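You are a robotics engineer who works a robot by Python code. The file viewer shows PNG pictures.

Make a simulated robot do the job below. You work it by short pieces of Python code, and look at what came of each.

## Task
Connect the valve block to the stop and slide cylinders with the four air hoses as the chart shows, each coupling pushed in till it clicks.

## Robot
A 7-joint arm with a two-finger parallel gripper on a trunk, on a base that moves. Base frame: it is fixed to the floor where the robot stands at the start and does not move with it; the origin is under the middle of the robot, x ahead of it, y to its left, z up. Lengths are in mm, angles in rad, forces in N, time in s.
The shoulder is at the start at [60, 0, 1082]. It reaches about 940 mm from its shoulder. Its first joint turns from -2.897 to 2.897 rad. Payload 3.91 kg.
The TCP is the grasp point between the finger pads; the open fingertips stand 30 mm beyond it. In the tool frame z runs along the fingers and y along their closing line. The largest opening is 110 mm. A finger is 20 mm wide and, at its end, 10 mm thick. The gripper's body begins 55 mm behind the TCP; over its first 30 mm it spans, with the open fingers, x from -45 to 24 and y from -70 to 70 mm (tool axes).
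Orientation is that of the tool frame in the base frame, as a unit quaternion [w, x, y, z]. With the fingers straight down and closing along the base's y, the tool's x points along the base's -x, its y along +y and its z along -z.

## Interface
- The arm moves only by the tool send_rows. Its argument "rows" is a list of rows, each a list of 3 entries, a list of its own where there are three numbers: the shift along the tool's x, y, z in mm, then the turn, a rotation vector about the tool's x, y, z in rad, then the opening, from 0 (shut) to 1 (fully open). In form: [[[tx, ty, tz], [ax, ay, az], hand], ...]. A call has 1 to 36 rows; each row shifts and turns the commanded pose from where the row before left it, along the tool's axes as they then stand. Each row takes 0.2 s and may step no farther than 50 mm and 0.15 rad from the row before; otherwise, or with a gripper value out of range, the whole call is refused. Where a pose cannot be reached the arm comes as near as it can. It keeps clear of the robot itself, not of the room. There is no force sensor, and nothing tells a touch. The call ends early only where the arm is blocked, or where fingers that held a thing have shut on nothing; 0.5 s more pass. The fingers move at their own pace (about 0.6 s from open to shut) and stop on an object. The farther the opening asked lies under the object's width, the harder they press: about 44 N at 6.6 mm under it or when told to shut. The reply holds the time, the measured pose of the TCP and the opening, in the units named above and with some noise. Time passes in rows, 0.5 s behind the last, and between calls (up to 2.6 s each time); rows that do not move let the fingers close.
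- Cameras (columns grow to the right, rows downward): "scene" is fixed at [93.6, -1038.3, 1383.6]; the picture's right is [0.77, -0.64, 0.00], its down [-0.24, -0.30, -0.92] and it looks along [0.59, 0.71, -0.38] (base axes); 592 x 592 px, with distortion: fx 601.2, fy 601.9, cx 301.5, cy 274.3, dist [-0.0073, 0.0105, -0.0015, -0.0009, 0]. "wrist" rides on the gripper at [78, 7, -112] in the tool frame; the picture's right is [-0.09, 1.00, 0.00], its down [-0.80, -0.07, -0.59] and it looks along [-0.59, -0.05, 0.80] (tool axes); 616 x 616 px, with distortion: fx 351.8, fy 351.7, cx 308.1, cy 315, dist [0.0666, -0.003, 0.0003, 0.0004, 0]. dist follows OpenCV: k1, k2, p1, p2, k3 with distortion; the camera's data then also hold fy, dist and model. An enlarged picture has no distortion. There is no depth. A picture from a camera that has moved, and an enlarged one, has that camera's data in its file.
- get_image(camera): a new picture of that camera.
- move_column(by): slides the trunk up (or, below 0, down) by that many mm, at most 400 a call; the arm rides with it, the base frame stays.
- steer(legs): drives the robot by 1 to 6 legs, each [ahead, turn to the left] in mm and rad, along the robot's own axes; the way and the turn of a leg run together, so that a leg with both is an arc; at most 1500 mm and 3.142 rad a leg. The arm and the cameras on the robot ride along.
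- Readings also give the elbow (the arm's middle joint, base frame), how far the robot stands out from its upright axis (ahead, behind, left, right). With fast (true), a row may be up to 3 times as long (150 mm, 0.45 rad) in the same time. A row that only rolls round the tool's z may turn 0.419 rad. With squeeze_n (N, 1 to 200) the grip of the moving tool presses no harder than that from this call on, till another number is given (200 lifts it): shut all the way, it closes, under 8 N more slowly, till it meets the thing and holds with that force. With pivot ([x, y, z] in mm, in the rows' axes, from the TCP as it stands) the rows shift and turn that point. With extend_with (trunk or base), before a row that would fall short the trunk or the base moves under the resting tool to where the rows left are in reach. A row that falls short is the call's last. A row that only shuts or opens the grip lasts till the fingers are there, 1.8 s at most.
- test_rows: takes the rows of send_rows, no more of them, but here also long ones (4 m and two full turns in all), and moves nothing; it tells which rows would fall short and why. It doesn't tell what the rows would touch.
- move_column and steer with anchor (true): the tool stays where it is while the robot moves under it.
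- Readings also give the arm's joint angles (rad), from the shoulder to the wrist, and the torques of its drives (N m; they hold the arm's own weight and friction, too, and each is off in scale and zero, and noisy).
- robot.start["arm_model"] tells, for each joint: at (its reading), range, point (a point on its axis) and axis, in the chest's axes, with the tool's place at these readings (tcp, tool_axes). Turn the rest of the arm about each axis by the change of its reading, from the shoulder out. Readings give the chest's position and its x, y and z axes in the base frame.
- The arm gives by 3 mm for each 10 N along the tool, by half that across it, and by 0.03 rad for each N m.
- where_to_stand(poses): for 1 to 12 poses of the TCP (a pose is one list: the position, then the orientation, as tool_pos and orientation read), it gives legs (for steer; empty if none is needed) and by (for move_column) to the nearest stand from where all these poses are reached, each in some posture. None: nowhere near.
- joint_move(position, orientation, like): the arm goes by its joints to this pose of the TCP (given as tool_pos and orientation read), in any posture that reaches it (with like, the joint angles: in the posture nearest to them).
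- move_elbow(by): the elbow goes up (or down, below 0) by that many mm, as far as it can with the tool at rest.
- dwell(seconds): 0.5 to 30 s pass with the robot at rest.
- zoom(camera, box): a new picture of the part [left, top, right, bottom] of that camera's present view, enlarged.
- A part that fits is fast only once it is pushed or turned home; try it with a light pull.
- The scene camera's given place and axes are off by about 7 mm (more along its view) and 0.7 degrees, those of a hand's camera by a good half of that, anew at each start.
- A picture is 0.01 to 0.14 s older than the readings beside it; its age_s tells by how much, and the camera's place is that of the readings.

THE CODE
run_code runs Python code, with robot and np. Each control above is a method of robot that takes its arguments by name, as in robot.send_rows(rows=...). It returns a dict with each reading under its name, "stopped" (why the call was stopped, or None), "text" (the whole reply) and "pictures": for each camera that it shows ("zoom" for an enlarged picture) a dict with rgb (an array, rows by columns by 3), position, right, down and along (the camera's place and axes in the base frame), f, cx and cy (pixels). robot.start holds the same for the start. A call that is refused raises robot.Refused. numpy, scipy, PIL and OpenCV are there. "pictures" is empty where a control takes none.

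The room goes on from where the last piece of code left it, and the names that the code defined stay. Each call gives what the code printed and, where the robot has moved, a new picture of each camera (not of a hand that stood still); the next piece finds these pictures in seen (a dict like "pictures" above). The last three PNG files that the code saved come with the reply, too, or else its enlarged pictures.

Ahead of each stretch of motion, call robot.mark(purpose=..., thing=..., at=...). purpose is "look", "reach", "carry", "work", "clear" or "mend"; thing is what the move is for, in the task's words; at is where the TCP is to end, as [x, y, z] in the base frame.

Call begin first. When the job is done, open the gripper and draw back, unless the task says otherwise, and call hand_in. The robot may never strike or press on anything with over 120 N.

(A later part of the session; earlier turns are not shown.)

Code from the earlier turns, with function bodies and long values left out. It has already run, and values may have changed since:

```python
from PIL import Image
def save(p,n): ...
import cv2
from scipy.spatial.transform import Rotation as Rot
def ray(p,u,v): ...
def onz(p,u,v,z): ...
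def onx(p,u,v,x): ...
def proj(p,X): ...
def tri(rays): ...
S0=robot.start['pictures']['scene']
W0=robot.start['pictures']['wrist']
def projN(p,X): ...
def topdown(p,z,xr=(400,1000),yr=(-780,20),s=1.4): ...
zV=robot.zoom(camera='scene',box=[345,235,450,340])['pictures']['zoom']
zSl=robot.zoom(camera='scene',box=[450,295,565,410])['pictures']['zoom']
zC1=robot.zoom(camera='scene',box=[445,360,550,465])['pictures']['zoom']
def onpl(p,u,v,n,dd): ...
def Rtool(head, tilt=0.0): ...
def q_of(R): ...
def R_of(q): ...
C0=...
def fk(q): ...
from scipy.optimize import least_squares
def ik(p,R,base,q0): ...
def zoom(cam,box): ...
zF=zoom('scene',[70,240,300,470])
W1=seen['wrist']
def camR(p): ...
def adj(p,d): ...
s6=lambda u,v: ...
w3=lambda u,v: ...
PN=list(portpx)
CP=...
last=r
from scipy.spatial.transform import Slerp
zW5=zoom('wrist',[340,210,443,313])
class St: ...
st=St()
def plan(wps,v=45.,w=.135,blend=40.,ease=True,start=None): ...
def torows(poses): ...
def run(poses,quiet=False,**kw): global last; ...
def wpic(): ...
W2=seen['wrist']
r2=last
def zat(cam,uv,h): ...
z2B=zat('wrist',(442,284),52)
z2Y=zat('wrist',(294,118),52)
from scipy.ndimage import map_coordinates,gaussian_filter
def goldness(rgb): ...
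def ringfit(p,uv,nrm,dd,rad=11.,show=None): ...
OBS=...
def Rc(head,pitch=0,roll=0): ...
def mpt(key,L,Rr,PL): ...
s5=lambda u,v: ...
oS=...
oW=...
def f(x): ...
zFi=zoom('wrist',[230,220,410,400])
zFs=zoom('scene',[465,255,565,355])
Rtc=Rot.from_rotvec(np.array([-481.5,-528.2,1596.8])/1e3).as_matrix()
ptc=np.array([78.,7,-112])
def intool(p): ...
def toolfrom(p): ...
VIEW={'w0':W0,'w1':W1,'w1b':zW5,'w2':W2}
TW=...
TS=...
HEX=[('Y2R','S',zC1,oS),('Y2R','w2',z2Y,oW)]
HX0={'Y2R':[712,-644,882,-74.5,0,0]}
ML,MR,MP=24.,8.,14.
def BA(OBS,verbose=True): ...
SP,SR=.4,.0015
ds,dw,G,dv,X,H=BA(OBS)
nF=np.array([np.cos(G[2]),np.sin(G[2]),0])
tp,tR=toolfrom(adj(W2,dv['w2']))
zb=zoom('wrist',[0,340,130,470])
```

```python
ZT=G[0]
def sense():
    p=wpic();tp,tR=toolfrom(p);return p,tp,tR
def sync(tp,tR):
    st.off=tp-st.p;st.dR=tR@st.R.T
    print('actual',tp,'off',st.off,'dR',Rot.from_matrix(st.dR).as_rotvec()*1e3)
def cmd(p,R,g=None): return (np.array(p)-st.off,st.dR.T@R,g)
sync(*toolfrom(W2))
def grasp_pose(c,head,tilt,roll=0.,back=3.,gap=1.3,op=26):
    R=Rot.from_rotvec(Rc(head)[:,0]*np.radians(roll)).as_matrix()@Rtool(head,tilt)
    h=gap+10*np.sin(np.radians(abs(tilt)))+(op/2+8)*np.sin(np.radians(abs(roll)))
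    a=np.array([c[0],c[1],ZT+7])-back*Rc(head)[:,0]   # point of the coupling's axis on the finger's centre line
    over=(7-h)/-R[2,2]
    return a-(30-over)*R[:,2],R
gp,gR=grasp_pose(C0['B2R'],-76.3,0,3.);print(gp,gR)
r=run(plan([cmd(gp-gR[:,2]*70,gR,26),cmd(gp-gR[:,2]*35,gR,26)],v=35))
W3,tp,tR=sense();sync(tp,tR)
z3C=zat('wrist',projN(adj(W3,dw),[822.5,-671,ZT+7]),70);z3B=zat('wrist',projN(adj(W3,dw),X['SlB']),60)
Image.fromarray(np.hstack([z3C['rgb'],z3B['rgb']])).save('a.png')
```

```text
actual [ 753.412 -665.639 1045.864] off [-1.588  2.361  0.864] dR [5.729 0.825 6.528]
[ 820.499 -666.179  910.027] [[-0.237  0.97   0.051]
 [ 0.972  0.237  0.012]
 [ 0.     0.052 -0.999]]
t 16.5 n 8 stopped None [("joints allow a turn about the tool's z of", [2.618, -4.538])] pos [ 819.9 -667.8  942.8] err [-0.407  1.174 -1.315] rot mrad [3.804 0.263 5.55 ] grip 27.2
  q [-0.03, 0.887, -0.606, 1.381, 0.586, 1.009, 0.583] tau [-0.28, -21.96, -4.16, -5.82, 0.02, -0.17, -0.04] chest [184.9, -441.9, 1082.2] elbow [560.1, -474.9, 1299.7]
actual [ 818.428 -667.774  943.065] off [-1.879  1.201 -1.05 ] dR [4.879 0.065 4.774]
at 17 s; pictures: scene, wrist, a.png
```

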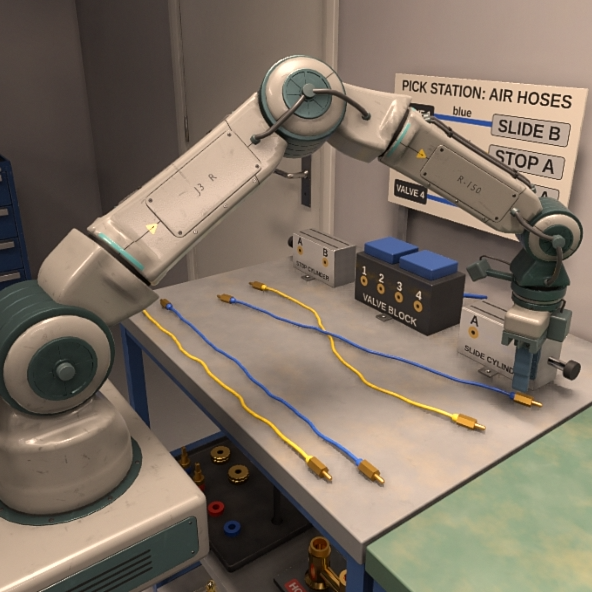

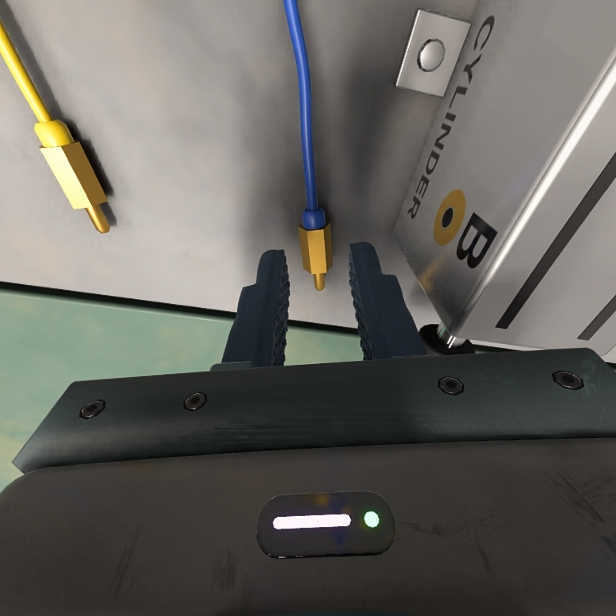

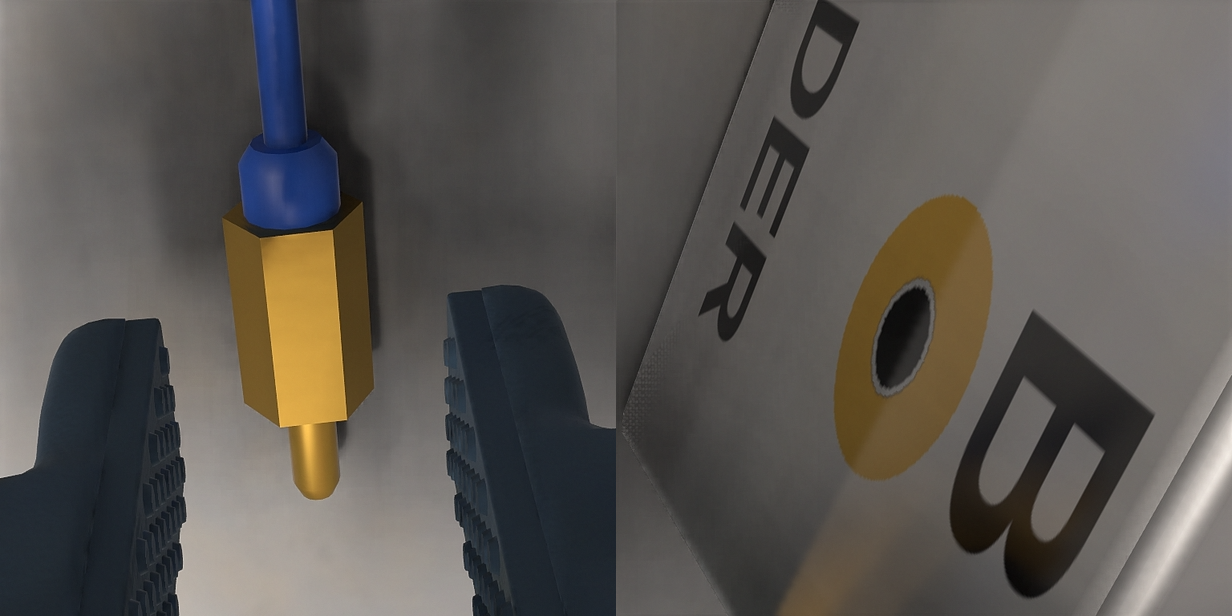

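```python
def hex_from_corners(p,o,h0):
    s=least_squares(lambda h:(projN(p,np.array([mpt(k,ML,MR,MP) for k in o])@Rc(*h[3:]).T+h[:3])-np.array(list(o.values()))).ravel(),h0);return s.x,np.abs(s.fun).max()
PR=3.0
def model_samples(p,h,pin=True,rear=True):
    R=Rc(*h[3:]);cam=R.T@(p['position']-h[:3]);S=[]
    V=lambda k,x:np.array([x,MR*np.cos(np.pi/3*k),MR*np.sin(np.pi/3*k)])
    vis=[]
    for k in range(6):
        n=np.array([0,np.cos(np.pi/3*(k+.5)),np.sin(np.pi/3*(k+.5))]);d=cam-n*MR*.866;vis.append(n@d/np.linalg.norm(d))
    def seg(a,b,n,tag):
        for t in np.linspace(.12,.88,n): S.append((a+(b-a)*t,(b-a)/np.linalg.norm(b-a),tag))
    for k in range(6):
        a,b=vis[k],vis[k-1]
        if max(a,b)>.15 and not(0<min(a,b)<.08): seg(V(k,-ML/2),V(k,ML/2),14,'L%d'%k)
        if vis[k]>.15:
            seg(V(k,ML/2),V(k+1,ML/2),8,'F%d'%k)
            if rear: seg(V(k,-ML/2),V(k+1,-ML/2),8,'R%d'%k)
    if pin:
        rho=np.hypot(cam[1],cam[2]);a0=np.arctan2(cam[2],cam[1]);da=np.arccos(PR/rho)
        hid=max(0,(ML/2-cam[0])/rho*7.6)+.8
        for sg in(1,-1):
            v=np.array([0,PR*np.cos(a0+sg*da),PR*np.sin(a0+sg*da)])
            if hid<10: seg(v+[ML/2+hid,0,0],v+[ML/2+11.5,0,0],7,'P')
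    return np.array([s[0] for s in S]),np.array([s[1] for s in S]),[s[2] for s in S]
def hexfit(p,h0,spans=(8,4,2.5),prior=None,pin=True,skip=(),draw=None):
    img=np.stack([gaussian_filter(p['rgb'][...,c].astype(float),.7) for c in range(3)]);h=np.array(h0,float)
    for sp in spans:
        M,D,tags=model_samples(p,h,pin);R=Rc(*h[3:]);q=projN(p,M@R.T+h[:3]);t=projN(p,(M+.1*D)@R.T+h[:3])-q;t/=np.linalg.norm(t,axis=1)[:,None];n=t[:,::-1]*[1,-1]
        ss=np.arange(-sp-.5,sp+.51,.25);keep=[];E=[]
        for i in range(len(M)):
            if tags[i] in skip: continue
            pts=q[i]+ss[:,None,None]*n[i]+np.arange(-2,3)[None,:,None]*t[i]
            if pts.min()<1 or pts.max()>img.shape[1]-2: continue
            prof=np.stack([map_coordinates(c,[pts[...,1],pts[...,0]],order=1).mean(1) for c in img],1)
            gm=np.linalg.norm((prof[4:]-prof[:-4])*[1,1,.5],axis=1);k=np.argmax(gm)
            if gm[k]<3 or k in(0,len(gm)-1): continue
            a,b=max(k-3,0),min(k+4,len(gm));w=np.maximum(gm[a:b]-.7*gm[k],0)
            keep.append(i);E.append(q[i]+n[i]*(ss[2:-2][a:b]@w/w.sum()))
        E=np.array(E);Mk=M[keep];nk=n[keep]
        def f(h):
            e=((projN(p,Mk@Rc(*h[3:]).T+h[:3])-E)*nk).sum(1);return e if prior is None else np.r_[e,prior(h)]
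        s=least_squares(f,h,loss='cauchy',f_scale=max(.5,sp/6));h=s.x
    e=s.fun[:len(E)]
    if draw is not None:
        im=cv2.resize(p['rgb'],None,fx=1.5,fy=1.5,interpolation=cv2.INTER_CUBIC)
        for a,ee in zip(projN(p,Mk@Rc(*h[3:]).T+h[:3]),e): cv2.circle(im,tuple(int(round(v)) for v in (a+.5)*1.5-.5),1,(0,255,0) if abs(ee)<1 else (255,0,0),-1)
        a=projN(p,Rc(*h[3:])@[ML/2+MP,0,0]+h[:3]);cv2.drawMarker(im,tuple(int(round(v)) for v in (a+.5)*1.5-.5),(255,0,255),0,9,1)
        Image.fromarray(im).save(draw)
    return h,(round(float(np.median(np.abs(e))),2),int((np.abs(e)<1).sum()),len(e))
def corners_of(p,h,keys): return {k:tuple(projN(p,Rc(*h[3:])@mpt(k,ML,MR,MP)+h[:3])) for k in keys}
TOP=['R0','R1','R2','R3','F0','F1','F2','F3']
o3={'R3':(222,218),'R2':(260,237),'R1':(332,230),'R0':(362,203),'F3':(243,402),'F2':(279,427),'F1':(346,420),'F0':(374,390)}
h,e=hex_from_corners(adj(z3C,dw),o3,[822,-668,885,-76,0,0]);print(h,e)
h3,e=hexfit(adj(z3C,dw),h,draw='a.png');print(h3,e)
z3Y=zat('wrist',(76,180),80)
h3Y,e=hexfit(adj(z3Y,dw),H['Y2R'],spans=(20,10,4,2.5),draw='b.png');print(h3Y,e,H['Y2R'])
hS,e=hexfit(adj(zC1,ds),[822.5,-668.8,ZT+7,-76.3,0,0],spans=(6,3,2),prior=lambda h:[(h[2]-ZT-7)*1],draw='c.png');print(hS,e)
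h2Y,e=hexfit(adj(z2Y,dw),H['Y2R']);print(h2Y,e)
hSY,e=hexfit(adj(zC1,ds),H['Y2R'],spans=(3,2));print(hSY,e)
print(ringfit(adj(z3B,dw),(287,338),nF,G[3],10.2))
print(ringfit(adj(z2B,dw),(309,305),nF,G[3],10.2));print(ringfit(adj(zSl,ds),(364,308),nF,G[3],10.2))
```

```text
[ 821.585 -670.988  885.145  -76.391    0.444    0.513] 0.8393644883192906
[ 821.368 -670.29   886.349  -76.086   -0.481    0.041] (0.09, 116, 117)
[ 712.658 -650.375  886.631  -75.123   -0.782   -0.039] (0.06, 84, 86) [ 713.258 -648.851  884.657  -74.668   -0.19     0.178]
[ 821.849 -669.076  884.864  -75.816   -0.284   -0.004] (0.09, 103, 104)
[ 713.068 -648.784  886.141  -74.738   -0.579   -0.006] (0.11, 112, 113)
[ 711.52  -649.894  886.04   -74.862   -0.067   -0.052] (0.08, 112, 112)
(array([291.002, 339.808]), array([ 863.583, -634.767,  926.444]), np.float64(10.310011544195268), np.float64(0.04306594349525206), 120)
(array([309.456, 305.724]), array([ 863.754, -631.981,  927.237]), np.float64(10.147153338946131), np.float64(0.039924679674440355), 120)
(array([364.383, 307.812]), array([ 863.76 , -631.879,  927.247]), np.float64(10.09718766127324), np.float64(0.03767606791741418), 120)
at 17 s; pictures: a.png, b.png, c.png
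```

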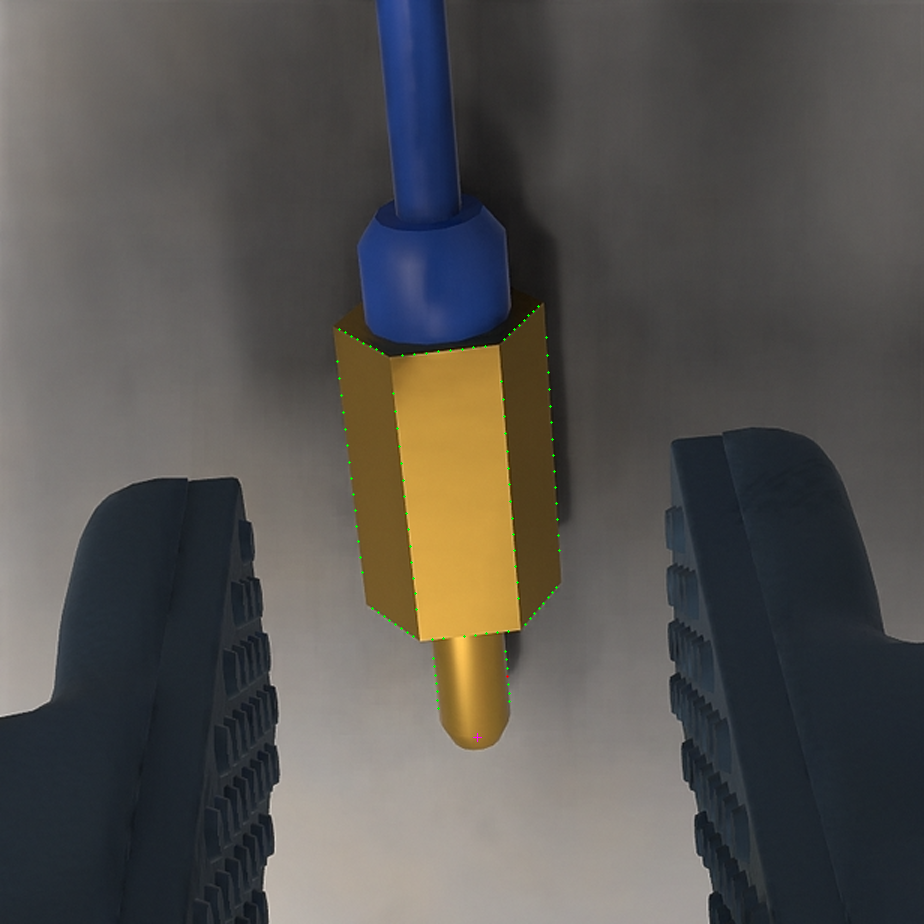

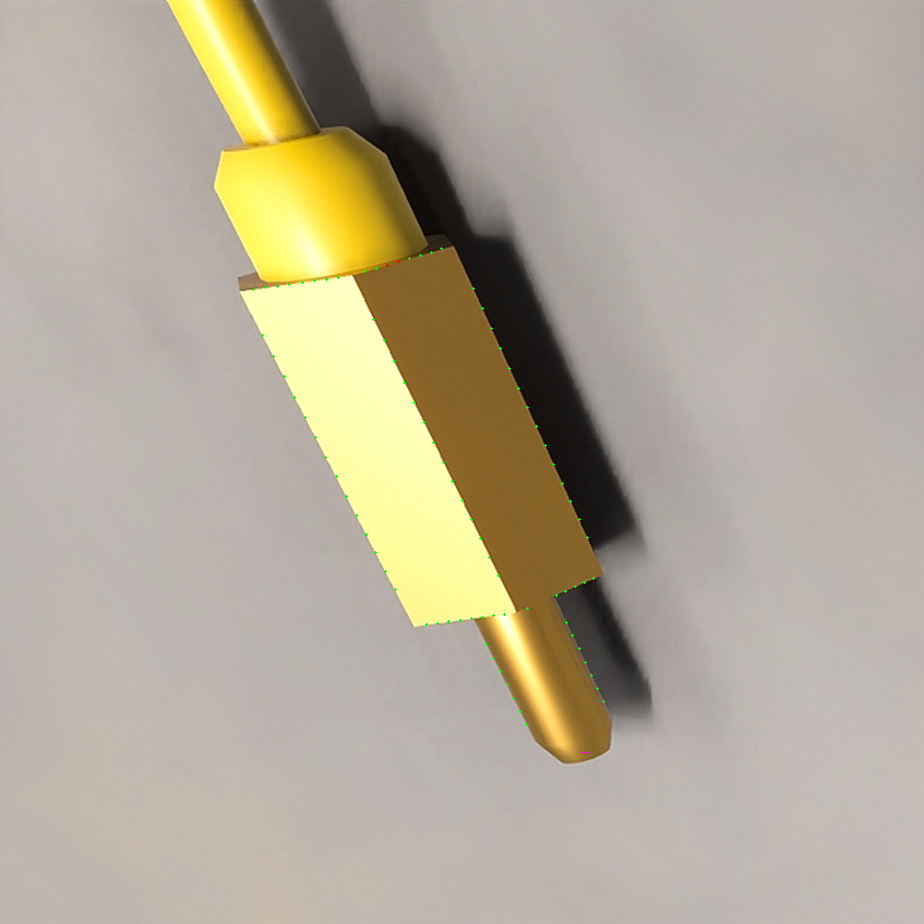

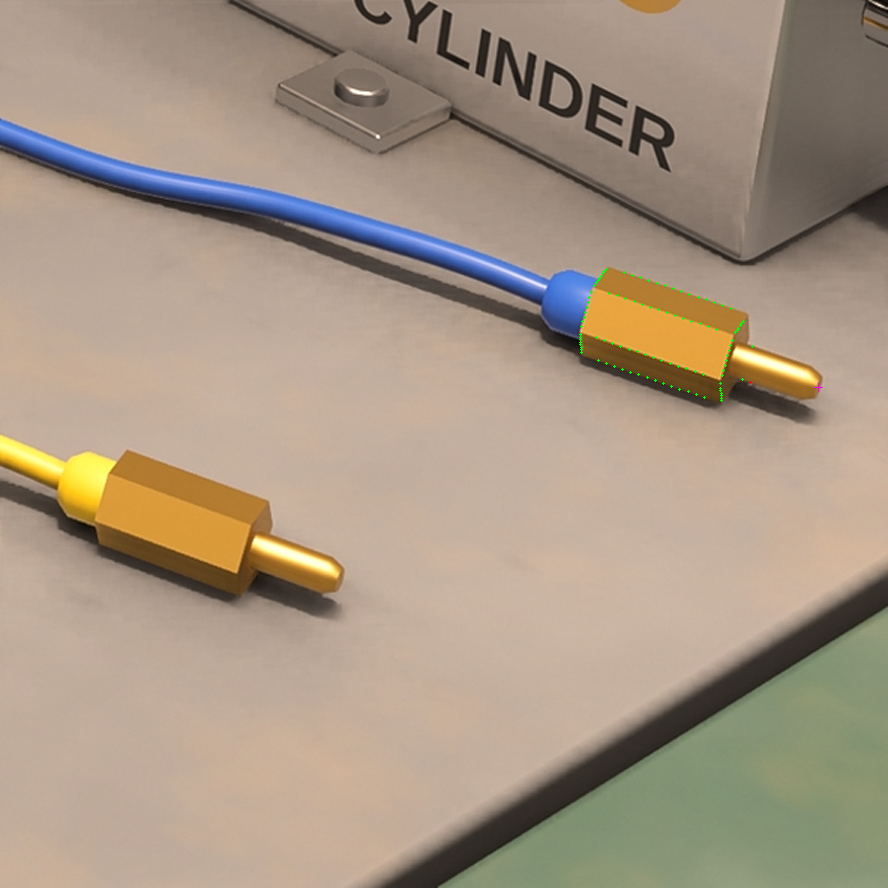

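```python
VIEW['w3']=W3
ALL=TOP+['tip']
HEX=[('Y2R','S',zC1,corners_of(adj(zC1,ds),hSY,ALL)),('Y2R','w2',z2Y,corners_of(adj(z2Y,dw),h2Y,ALL)),('Y2R','w3',z3Y,corners_of(adj(z3Y,dw),h3Y,ALL)),('B2R','S',zC1,corners_of(adj(zC1,ds),hS,ALL)),('B2R','w3',z3C,corners_of(adj(z3C,dw),h3,ALL))]
HX0['B2R']=hS;HX0['Y2R']=hSY
OBS=[o for o in OBS if o[0] not in('tY2R','tB2R')]+[('SlB','w3',z3B,(291.0,339.8),.8)]
SP,SR=.8,.0015
ds,dw,G,dv,X,H=BA(OBS);print(H);ZT=G[0]
nF=np.array([np.cos(G[2]),np.sin(G[2]),0])
for o in OBS:
    if o[0] in PN: print(o[0],o[1],X[o[0]],ringfit(adj(o[2],ds if o[1]=='S' else dw+dv[o[1]]),o[3],nF,G[3],10.2)[2])
print(np.array([np.linalg.norm(X[a]-X[b]) for a,b in zip(PN,PN[1:])]))
print(toolfrom(adj(W3,dv['w3']))[0],toolfrom(W3)[0],last['tool_pos'],toolfrom(z3C)[0],toolfrom(z3Y)[0],toolfrom(seen['wrist'])[0],st.p)
print(toolfrom(adj(W2,dv['w2']))[0],toolfrom(W2)[0],r2['tool_pos'],st.log[0][0])
```

```text
cost 27.45891036133215 dof 143
scene [ 1.87  -3.737  9.975] [ 5.055 -0.188 -3.292] [1.522 1.306 1.523]
wrist [-4.021  0.204  1.453] [-1.303 -3.314  4.228] [0.318 0.312 0.452] [1.703 1.662 2.055]
zt zp yaw df hc [879.081 928.547  -0.061 899.713   6.843] [0.808 0.744 0.003 2.112 0.385]
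tool res [ 0.  -0.2 -0.4 -0.2  0.6 -0.4 -0.2  0.6  0.1  0.7  0.1  1.2 -0.4  0.   0.2  0.8 -0.6 -0.8]
   w0 [-0.029  0.692  0.133] [-2.07  -0.089 -1.729]
   w1 [0.29  1.197 0.23 ] [-0.033  2.021  1.625]
   w1b [-0.218 -0.456 -0.04 ] [ 0.799 -0.348 -0.141]
   w2 [-0.708  0.224 -0.099] [ 0.092 -1.262  0.727]
   w3 [ 0.307 -0.697 -0.209] [-0.112  0.572 -0.538]
{'B2R': array([ 821.684, -669.781,  885.817,  -76.111,   -0.165,    0.005]), 'Y2R': array([ 712.762, -649.82 ,  885.954,  -74.919,   -0.226,   -0.116])}
StA S [897.311 -66.73  928.546] 10.05909482292783
StB S [ 891.831 -156.174  928.546] 10.035915809484205
V1 S [ 884.353 -278.217  928.546] 10.054176503002713
V2 S [ 881.437 -325.808  928.546] 10.094045931617629
V3 S [ 878.516 -373.487  928.547] 10.097464708959862
V4 S [ 875.594 -421.185  928.547] 10.095600895859382
SlA S [ 868.097 -543.55   928.548] 10.086318413189565
SlB S [ 862.595 -633.231  928.549] 10.053109962528216
SlA w2 [ 868.097 -543.55   928.548] 10.133410143310764
SlB w2 [ 862.595 -633.231  928.549] 10.091679589320007
SlB w3 [ 862.595 -633.231  928.549] 10.111554287691868
[ 89.612 122.272  47.68   47.768  47.788 122.594  89.85 ]
[ 818.719 -667.05   942.849] [ 818.428 -667.774  943.065] [819.9, -667.8, 942.8] [ 818.428 -667.774  943.065] [ 818.428 -667.774  943.065] [ 818.428 -667.774  943.065] [ 820.307 -668.974  944.115]
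[ 752.937 -666.386 1046.067] [ 753.412 -665.639 1045.864] [753.0, -668.4, 1047.8] [ 755. -668. 1045.]
at 17 s; pictures: none, as the robot has not moved
```

```python
RING=10.1
def grasp_pose(h,tilt,roll=0.,back=3.,gap=1.4,op=26):
    head=h[3];R=Rot.from_rotvec(Rc(head)[:,0]*np.radians(roll)).as_matrix()@Rtool(head,tilt)
    hh=gap+9.5*np.sin(np.radians(abs(tilt)))+(op/2+7)*np.sin(np.radians(abs(roll)))
    a=np.array(h[:3])-back*Rc(head)[:,0]
    over=(6.93-hh)/-R[2,2]
    return a-(30-over)*R[:,2],R
h3,e=hexfit(adj(z3C,dw),h3);print(h3,e)
gp,gR=grasp_pose(h3,0,3.);print(gp)
robot.mark(purpose='reach',thing='blue air hose, right coupling',at=[float(a) for a in gp])
ps=plan([cmd(gp,gR)],v=20)
ps.append((ps[-1][0],ps[-1][1],0.))
r=run(ps)
W,tp,tR=sense();sync(tp,tR)
z=zoom('wrist',[262,230,382,350]);save(z,'b.png')
h,e=hexfit(adj(z,dw),h3,spans=(20,10,4,2.5),draw='a.png');print(h,e)
save(zoom('scene',[470,330,570,430]),'c.png')
```

```text
[ 821.346 -670.377  886.275  -76.163   -0.352   -0.016] (0.09, 116, 117)
[ 819.332 -667.783  911.75 ]
t 17.8 n 3 stopped None [("joints allow a turn about the tool's z of", [2.618, -4.538])] pos [ 821.  -668.4  912.3] err [-0.211  0.584 -0.5  ] rot mrad [ 2.954 -0.507  1.413] grip 14.2
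  q [-0.028, 0.937, -0.604, 1.389, 0.628, 0.963, 0.553] tau [-0.12, -22.66, -3.98, -5.55, 0.08, -0.02, -0.03] chest [185.0, -442.0, 1082.4] elbow [571.7, -475.5, 1283.6]
actual [ 818.443 -667.438  910.743] off [-2.768  1.546 -2.057] dR [4.053 0.475 2.562]
[ 820.243 -669.672  886.249  -76.741   -0.333   -0.983] (0.16, 93, 110)
at 18 s; pictures: scene, wrist, b.png, a.png, c.png
```

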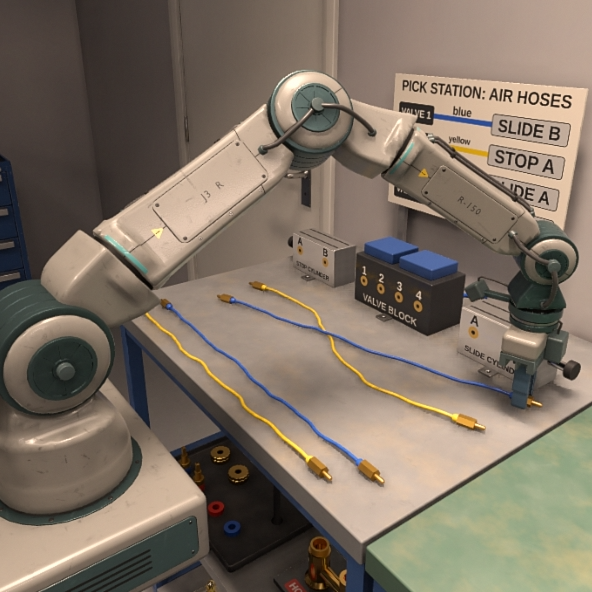

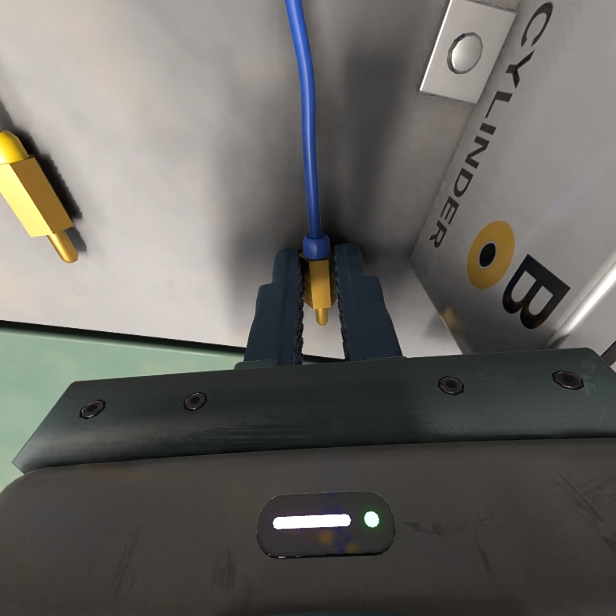

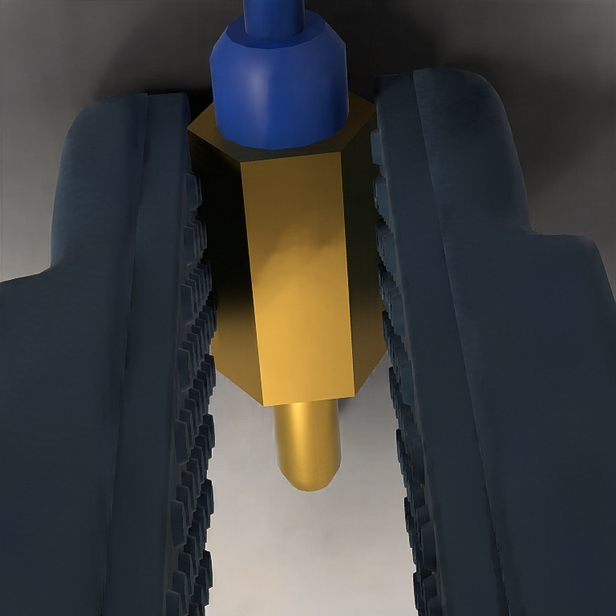

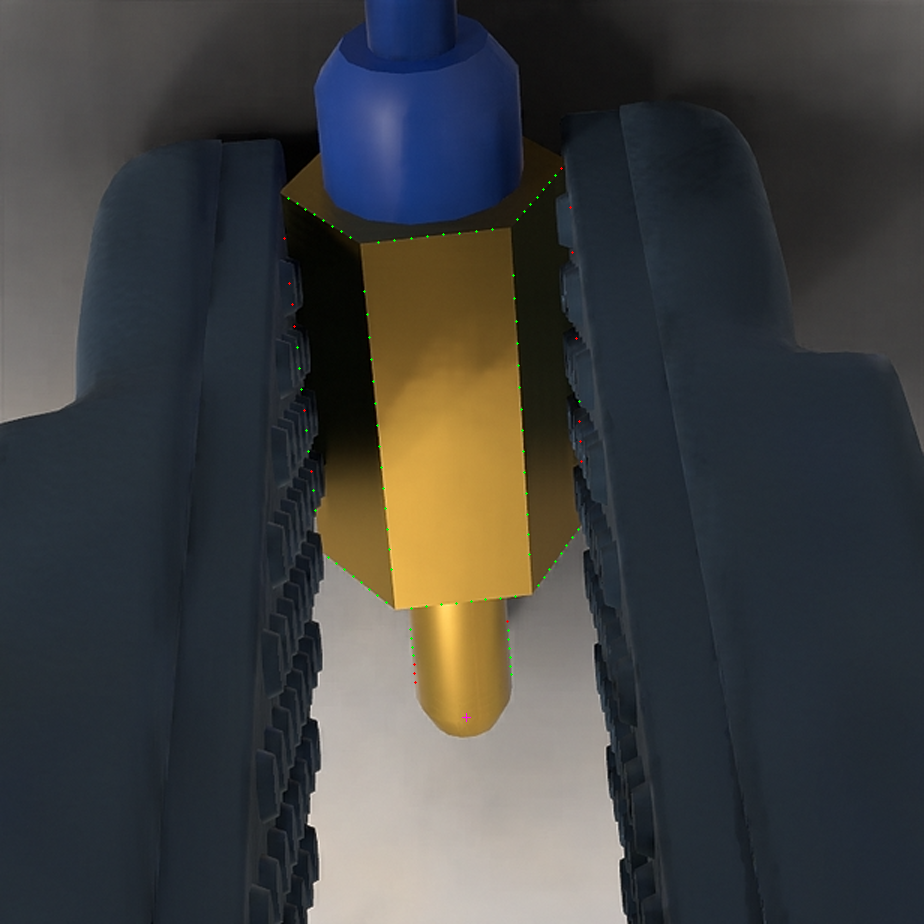

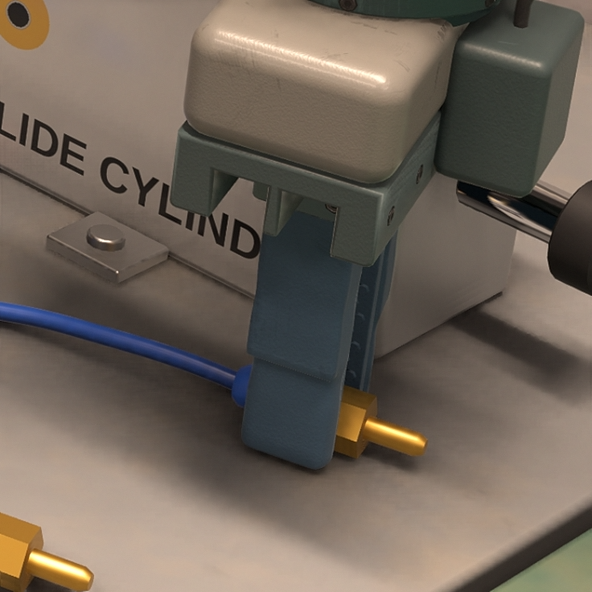

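```python
def h_to_tool(h,tp,tR): return tR.T@(h[:3]-tp),tR.T@Rc(*h[3:])
def h_from_tool(c,Rt,tp,tR):
    e=Rot.from_matrix(tR@Rt).as_euler('ZYX',degrees=True);return np.r_[tp+tR@c,e[0],-e[1],e[2]]
h,e=hexfit(adj(z,dw),h,skip=('L0','L3'));print(h,e)
st.c,st.Rt=h_to_tool(h,tp,tR);print(st.c,st.Rt[:,0])
HEAD=np.degrees(G[2])
def port_pose(port,gap,c=None,Rt=None):
    c=st.c if c is None else c;a=(st.Rt if Rt is None else Rt)[:,0]
    R=Rot.align_vectors([nF,np.cross([0,0,1],nF)],[a,[0,1,0]],weights=[1e4,1])[0].as_matrix()
    return port-nF*gap-R@(c+26*a),R
pp,pR=port_pose(X['SlB'],9);print(pp)
st.off=np.array([-2.,1.5,-1.3])
robot.mark(purpose='carry',thing='blue air hose coupling to SLIDE B',at=[float(a) for a in pp])
mid=Slerp([0,1],Rot.from_matrix([tR,pR]))(.1).as_matrix()
r=run(plan([cmd(tp+[-3,3,18],mid),cmd(pp,pR)],v=20,blend=20))
def look_port(name,draw='a.png'):
    W,tp,tR=sense();sync(tp,tR)
    z=zoom('wrist',[252,232,392,372]);p=adj(z,dw)
    h,e=hexfit(p,h_from_tool(st.c,st.Rt,tp,tR),spans=(12,6,3,2.5),skip=('L0','L3'),draw=draw)
    c,Rt=h_to_tool(h,tp,tR);print('hex',h,e,'in tool',c,Rt[:,0]);st.c,st.Rt=c,Rt
    uv=projN(p,X[name]);dd=G[3]
    for i in range(3):
        uv,cc,rad,e,n=ringfit(p,uv,nF,dd,RING);cc=p['position']+(cc-p['position'])*RING/rad;dd=cc@nF
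    tip=h[:3]+26*Rc(*h[3:])[:,0];F=Rc(HEAD)
    print('port',cc,'vs map',cc-X[name],'fit',round(e,3),n,'| tip-port (fwd,left,up)',F.T@(tip-cc))
    return cc,h,tp,tR,z
cc,h,tp,tR,z=look_port('SlB')
zs=zat('scene',projN(adj(S0,ds),X['SlB']-nF*20),50);save(zs,'c.png')
```

```text
[ 820.216 -669.589  886.376  -76.731   -0.418   -1.004] (0.1, 84, 90)
[-2.492 -0.05  24.399] [-1.    -0.008  0.008]
[ 824.99  -630.899  952.928]
t 20.3 n 11 stopped None [("joints allow a turn about the tool's z of", [3.84, -3.316])] pos [ 826.9 -631.6  954.2] err [-0.09   0.799 -0.028] rot mrad [ 2.264  0.104 -2.338] grip 14.2
  q [0.051, 0.819, -0.346, 1.368, 0.298, 0.995, -0.449] tau [-0.31, -22.5, -2.3, -6.5, -0.03, 0.06, 0.02] chest [184.9, -442.2, 1082.4] elbow [544.1, -488.7, 1318.9]
actual [ 824.88  -630.573  953.846] off [-2.11   1.826 -0.382] dR [ 2.872 -0.013 -0.848]
hex [ 827.632 -630.832  929.309   -3.804    0.161   -4.272] (0.13, 81, 88) in tool [-2.563 -0.075 24.559] [-1.    -0.01   0.005]
port [ 861.92  -633.334  930.068] vs map [-0.675 -0.103  1.519] fit 0.041 112 | tip-port (fwd,left,up) [-8.377  0.266 -0.686]
at 20 s; pictures: scene, wrist, a.png, c.png
```

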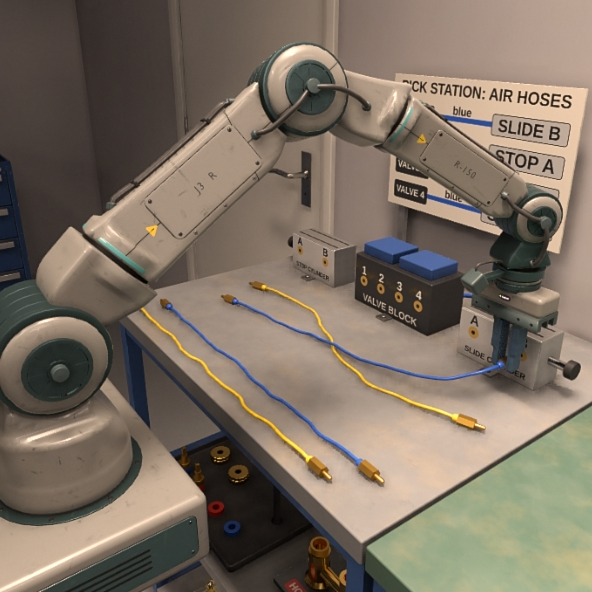

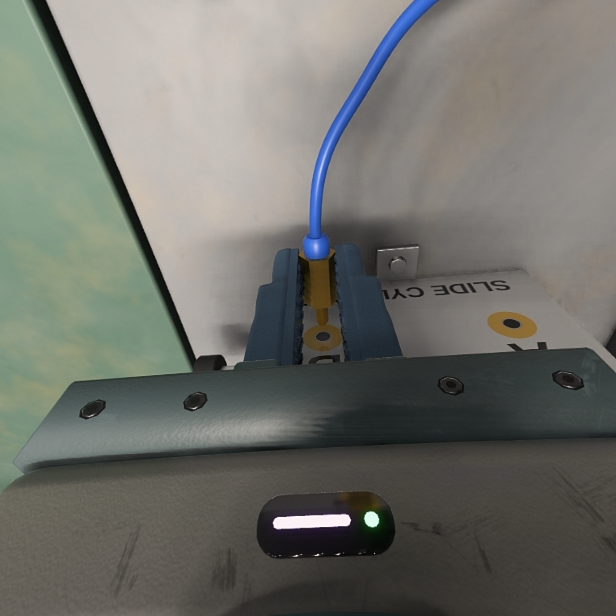

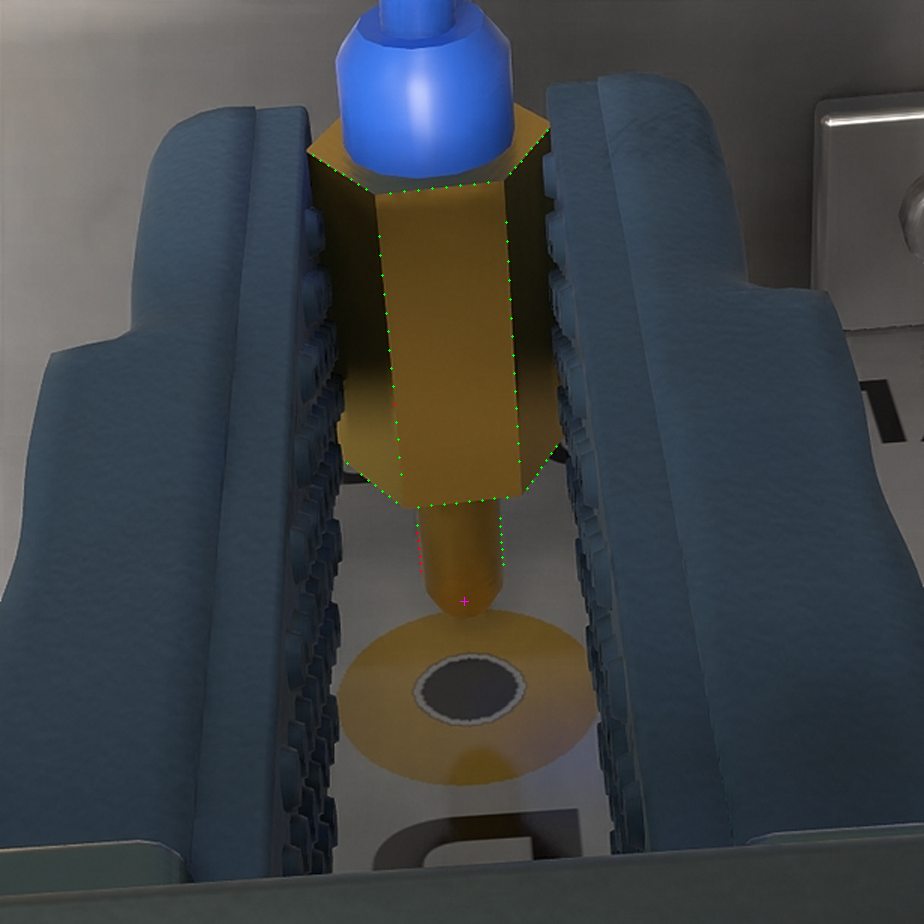

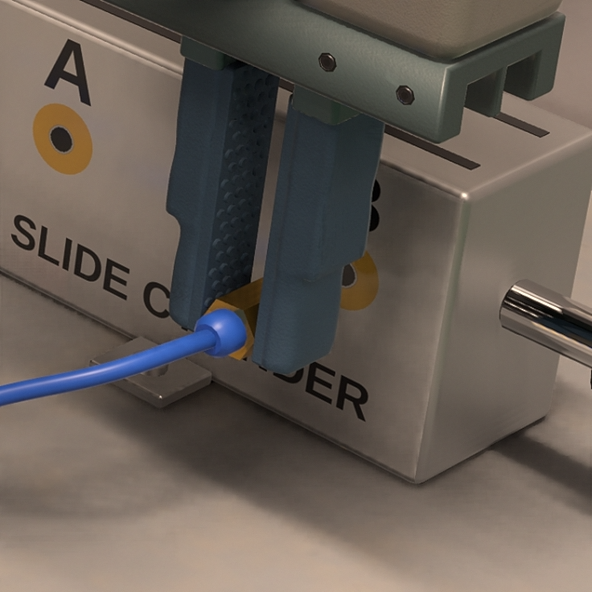

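```python
def ring_cam(name,z=None):
    if z is None: z=zat('wrist',projN(adj(wpic(),dw),X[name]),52)
    p=adj(z,dw);uv=projN(p,X[name]);dd=G[3]
    for i in range(3):
        uv,cc,rad,e,n=ringfit(p,uv,nF,dd,RING);cc=p['position']+(cc-p['position'])*RING/rad;dd=cc@nF
    return p,uv,cc,e,n
def two_ring(names):
    rs=[ring_cam(k) for k in names]
    for k,a in zip(names,rs): print('  ring',k,a[2]-X[k],round(a[3],3),a[4])
    s=least_squares(lambda d:np.concatenate([projN(a[0],X[k]+d)-a[1] for k,a in zip(names,rs)]),np.zeros(3));print('  map shift by baseline',s.x,s.fun);return s.x
sh=two_ring(['SlB','SlA'])
def scene_check(h,sh,name='b.png'):
    hm=h.copy();hm[:3]-=sh
    zs=zat('scene',projN(adj(S0,ds),hm[:3]),50);p=adj(zs,ds);c=projN(p,hm[:3]).astype(int);k=6;w=70
    im=cv2.resize(zs['rgb'][c[1]-w:c[1]+w,c[0]-w:c[0]+w],None,fx=k,fy=k,interpolation=cv2.INTER_CUBIC)
    for key,uv in corners_of(p,hm,['R%d'%i for i in range(6)]+['F1','F2','F3','F4','tip']).items():
        a=(np.array(uv)-c+w+.5)*k-.5;cv2.circle(im,tuple(int(round(v)) for v in a),2,(0,255,0),-1)
    Image.fromarray(im).save(name)
scene_check(h,sh)
```

```text
ring SlB [-0.714 -0.092  1.573] 0.041 112
  ring SlA [-1.827 -0.536  2.233] 0.022 120
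  map shift by baseline [-0.964 -0.074  1.551] [-0.162 -2.421  0.155  2.326]
at 20 s; pictures: b.png
```

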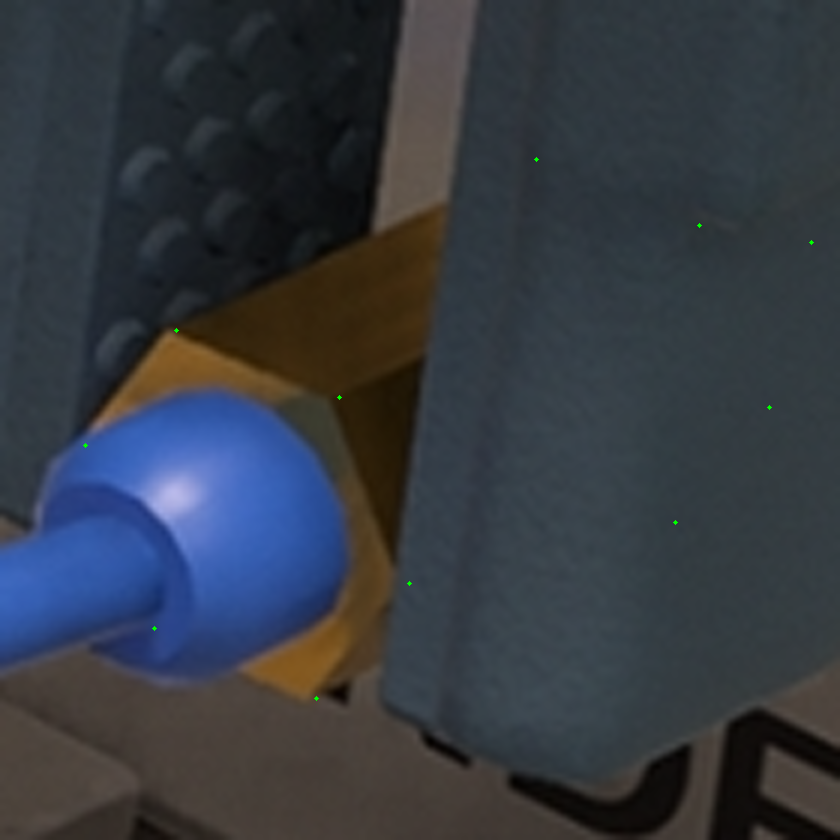

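```python
def tau_force(r,r0):
    q=np.array(r['joint angles']);p,R,_=fk(q);J=np.zeros((3,7));pt=lambda q:(lambda a:a[0]+a[1]@st.c)(fk(q))
    for i in range(7): d=np.zeros(7);d[i]=1e-4;J[:,i]=(pt(q+d)-pt(q))/1e-4/1000
    dt=np.array(r['joint torques'])-r0['joint torques'];w=1/np.array([.3,.3,.2,.2,.07,.07,.05])
    F=np.linalg.lstsq(J.T*w[:,None],dt*w,rcond=None)[0];return Rc(HEAD).T@np.array(r['chest axes'])@F
port=X['SlB']+sh;rfree=last
robot.mark(purpose='work',thing='blue air hose coupling into SLIDE B',at=[float(a) for a in port_pose(port,-14)[0]])
ps=[(*cmd(*port_pose(port,g))[:2],0.) for g in (4,0,-3.5,-7)]
off0,dR0=st.off.copy(),st.dR.copy()
r=run(ps);print('force',tau_force(r,rfree))
def depth_check(name,draw='a.png'):
    global cc,h,tp,tR,z
    cc,h,tp,tR,z=look_port(name,draw)
depth_check('SlB');print(ring_cam('SlA')[2]-X['SlA'])
```

```text
t 21.5 n 4 stopped None [("joints allow a turn about the tool's z of", [3.84, -3.316])] pos [ 840.2 -632.5  954.6] err [-1.89   1.256 -0.427] rot mrad [3.135 5.327 2.462] grip 14.2
  q [0.042, 0.86, -0.368, 1.292, 0.319, 1.045, -0.456] tau [-0.6, -24.08, -2.03, -8.82, 0.4, -1.05, -0.01] chest [184.6, -442.1, 1082.6] elbow [552.9, -489.1, 1302.4]
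force [5.2   0.205 1.206]
actual [ 839.412 -632.069  955.239] off [-2.678  1.687  0.212] dR [1.898 4.998 2.504]
hex [ 841.81  -632.271  930.848   -3.182   -0.813   -4.606] (0.09, 84, 87) in tool [-2.396 -0.058 24.392] [-1.    -0.008  0.015]
port [ 878.476 -634.891  907.453] vs map [ 15.881  -1.66  -21.096] fit 0.136 48 | tip-port (fwd,left,up) [-10.761   0.52   23.026]
[ 0.389 -0.613  2.111]
at 21 s; pictures: scene, wrist, a.png
```

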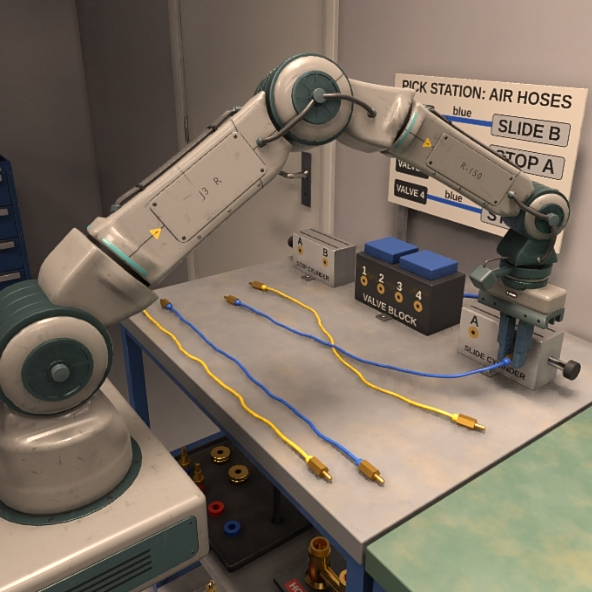

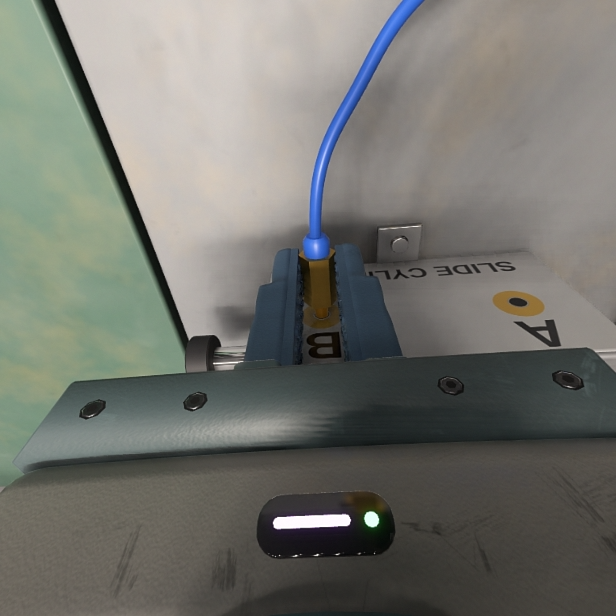

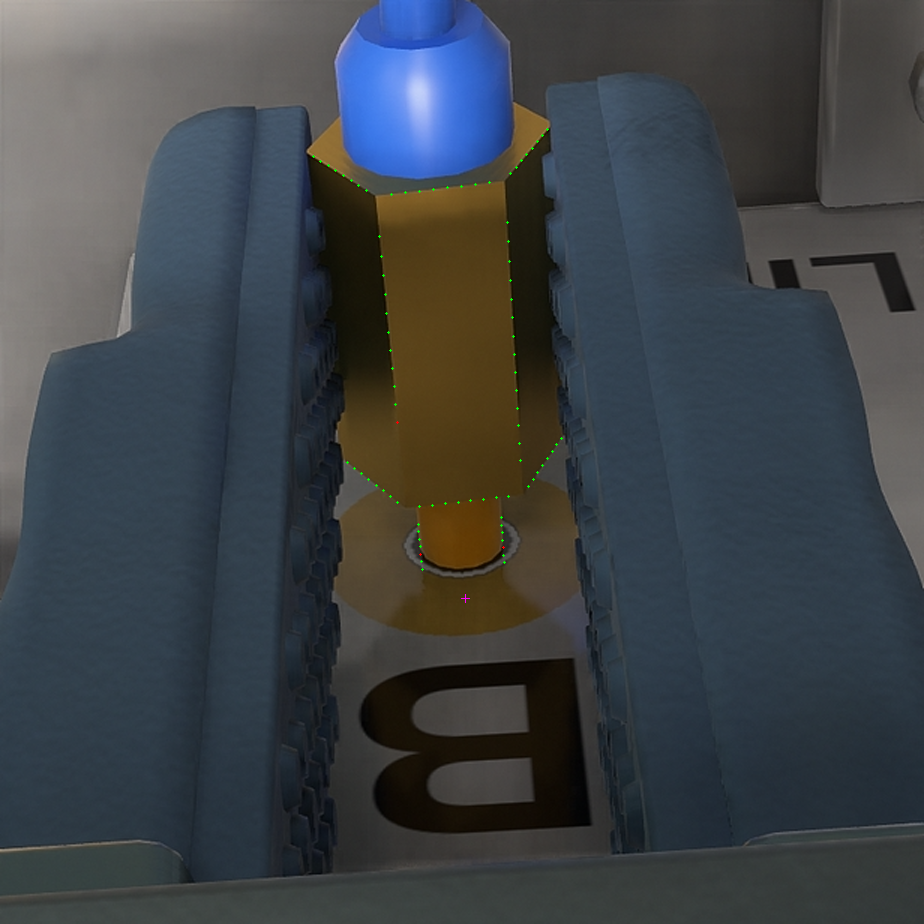

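```python
def depth_of(z,h):
    p=adj(z,dw);g=gaussian_filter(goldness(p['rgb']),.8);a=Rc(*h[3:])[:,0];e1=np.cross([0,0,1.],nF);e2=np.array([0,0,1.])
    an=np.radians(np.linspace(45,135,40));D=np.cos(an)[:,None]*e1+np.sin(an)[:,None]*e2;best=[]
    dsx=np.arange(-2,17,.05)
    for d in dsx:
        c=h[:3]+(26-d)*a;qi=projN(p,c+(RING-.15)*D);qo=projN(p,c+(RING+.15)*D)
        best.append(np.median(map_coordinates(g,qi.T[::-1],order=1)-map_coordinates(g,qo.T[::-1],order=1)))
    k=np.argmax(best);return round(dsx[k],2),round(best[k],1)
print(depth_of(z,h))
def depth_check(draw='a.png'):
    W,tp,tR=sense();z=zoom('wrist',[252,232,392,372]);p=adj(z,dw)
    h,e=hexfit(p,h_from_tool(st.c,st.Rt,tp,tR),spans=(12,6,3,2.5),skip=('L0','L3'),pin=False,draw=draw)
    c,Rt=h_to_tool(h,tp,tR);d=depth_of(z,h);print('  hex',h,e,'in tool',c,Rt[:,0],'DEPTH',d);return d[0]
scene_check(h,np.array([1.25,-.15,1.43]))
```

```text
(np.float64(4.75), np.float64(21.7))
at 21 s; pictures: b.png
```

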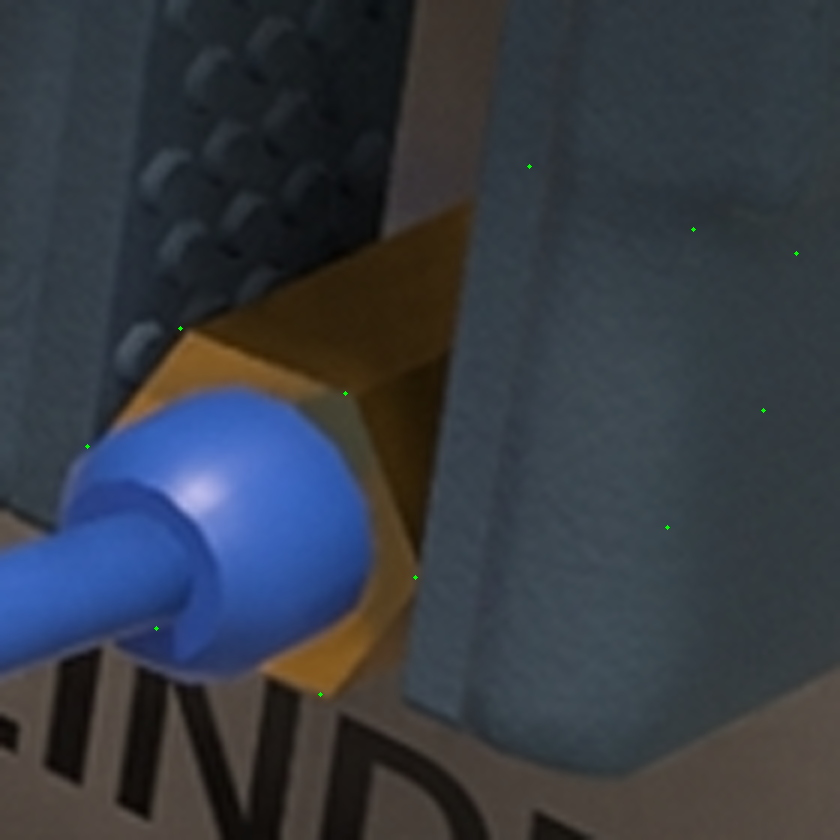

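```python
st.off,st.dR=off0,dR0
def push(depths):
    r=run([(*cmd(*port_pose(port,-d))[:2],0.) for d in depths]);print('  force',tau_force(r,rfree));return r
r=push([10.5,14,16.5,18]);depth_check()
save(zat('scene',projN(adj(S0,ds),X['SlB']-nF*20),50),'c.png')
```

```text
t 22.5 n 4 stopped None [("joints allow a turn about the tool's z of", [3.84, -3.142])] pos [ 848.5 -633.9  955.1] err [-4.511  0.536  0.264] rot mrad [ 3.607 14.57   4.77 ] grip 14.2
  q [0.049, 0.885, -0.365, 1.243, 0.321, 1.07, -0.447] tau [-1.59, -24.73, -1.73, -10.49, 0.78, -2.16, -0.03] chest [184.9, -443.4, 1082.2] elbow [557.8, -489.2, 1297.0]
  force [10.333  0.493  0.845]
  hex [ 850.275 -632.33   929.44    -2.85    -0.745   -4.447] (0.08, 72, 72) in tool [-2.466 -0.046 24.539] [-1.    -0.004  0.013] DEPTH (np.float64(13.4), np.float64(17.5))
at 23 s; pictures: scene, wrist, a.png, c.png
```

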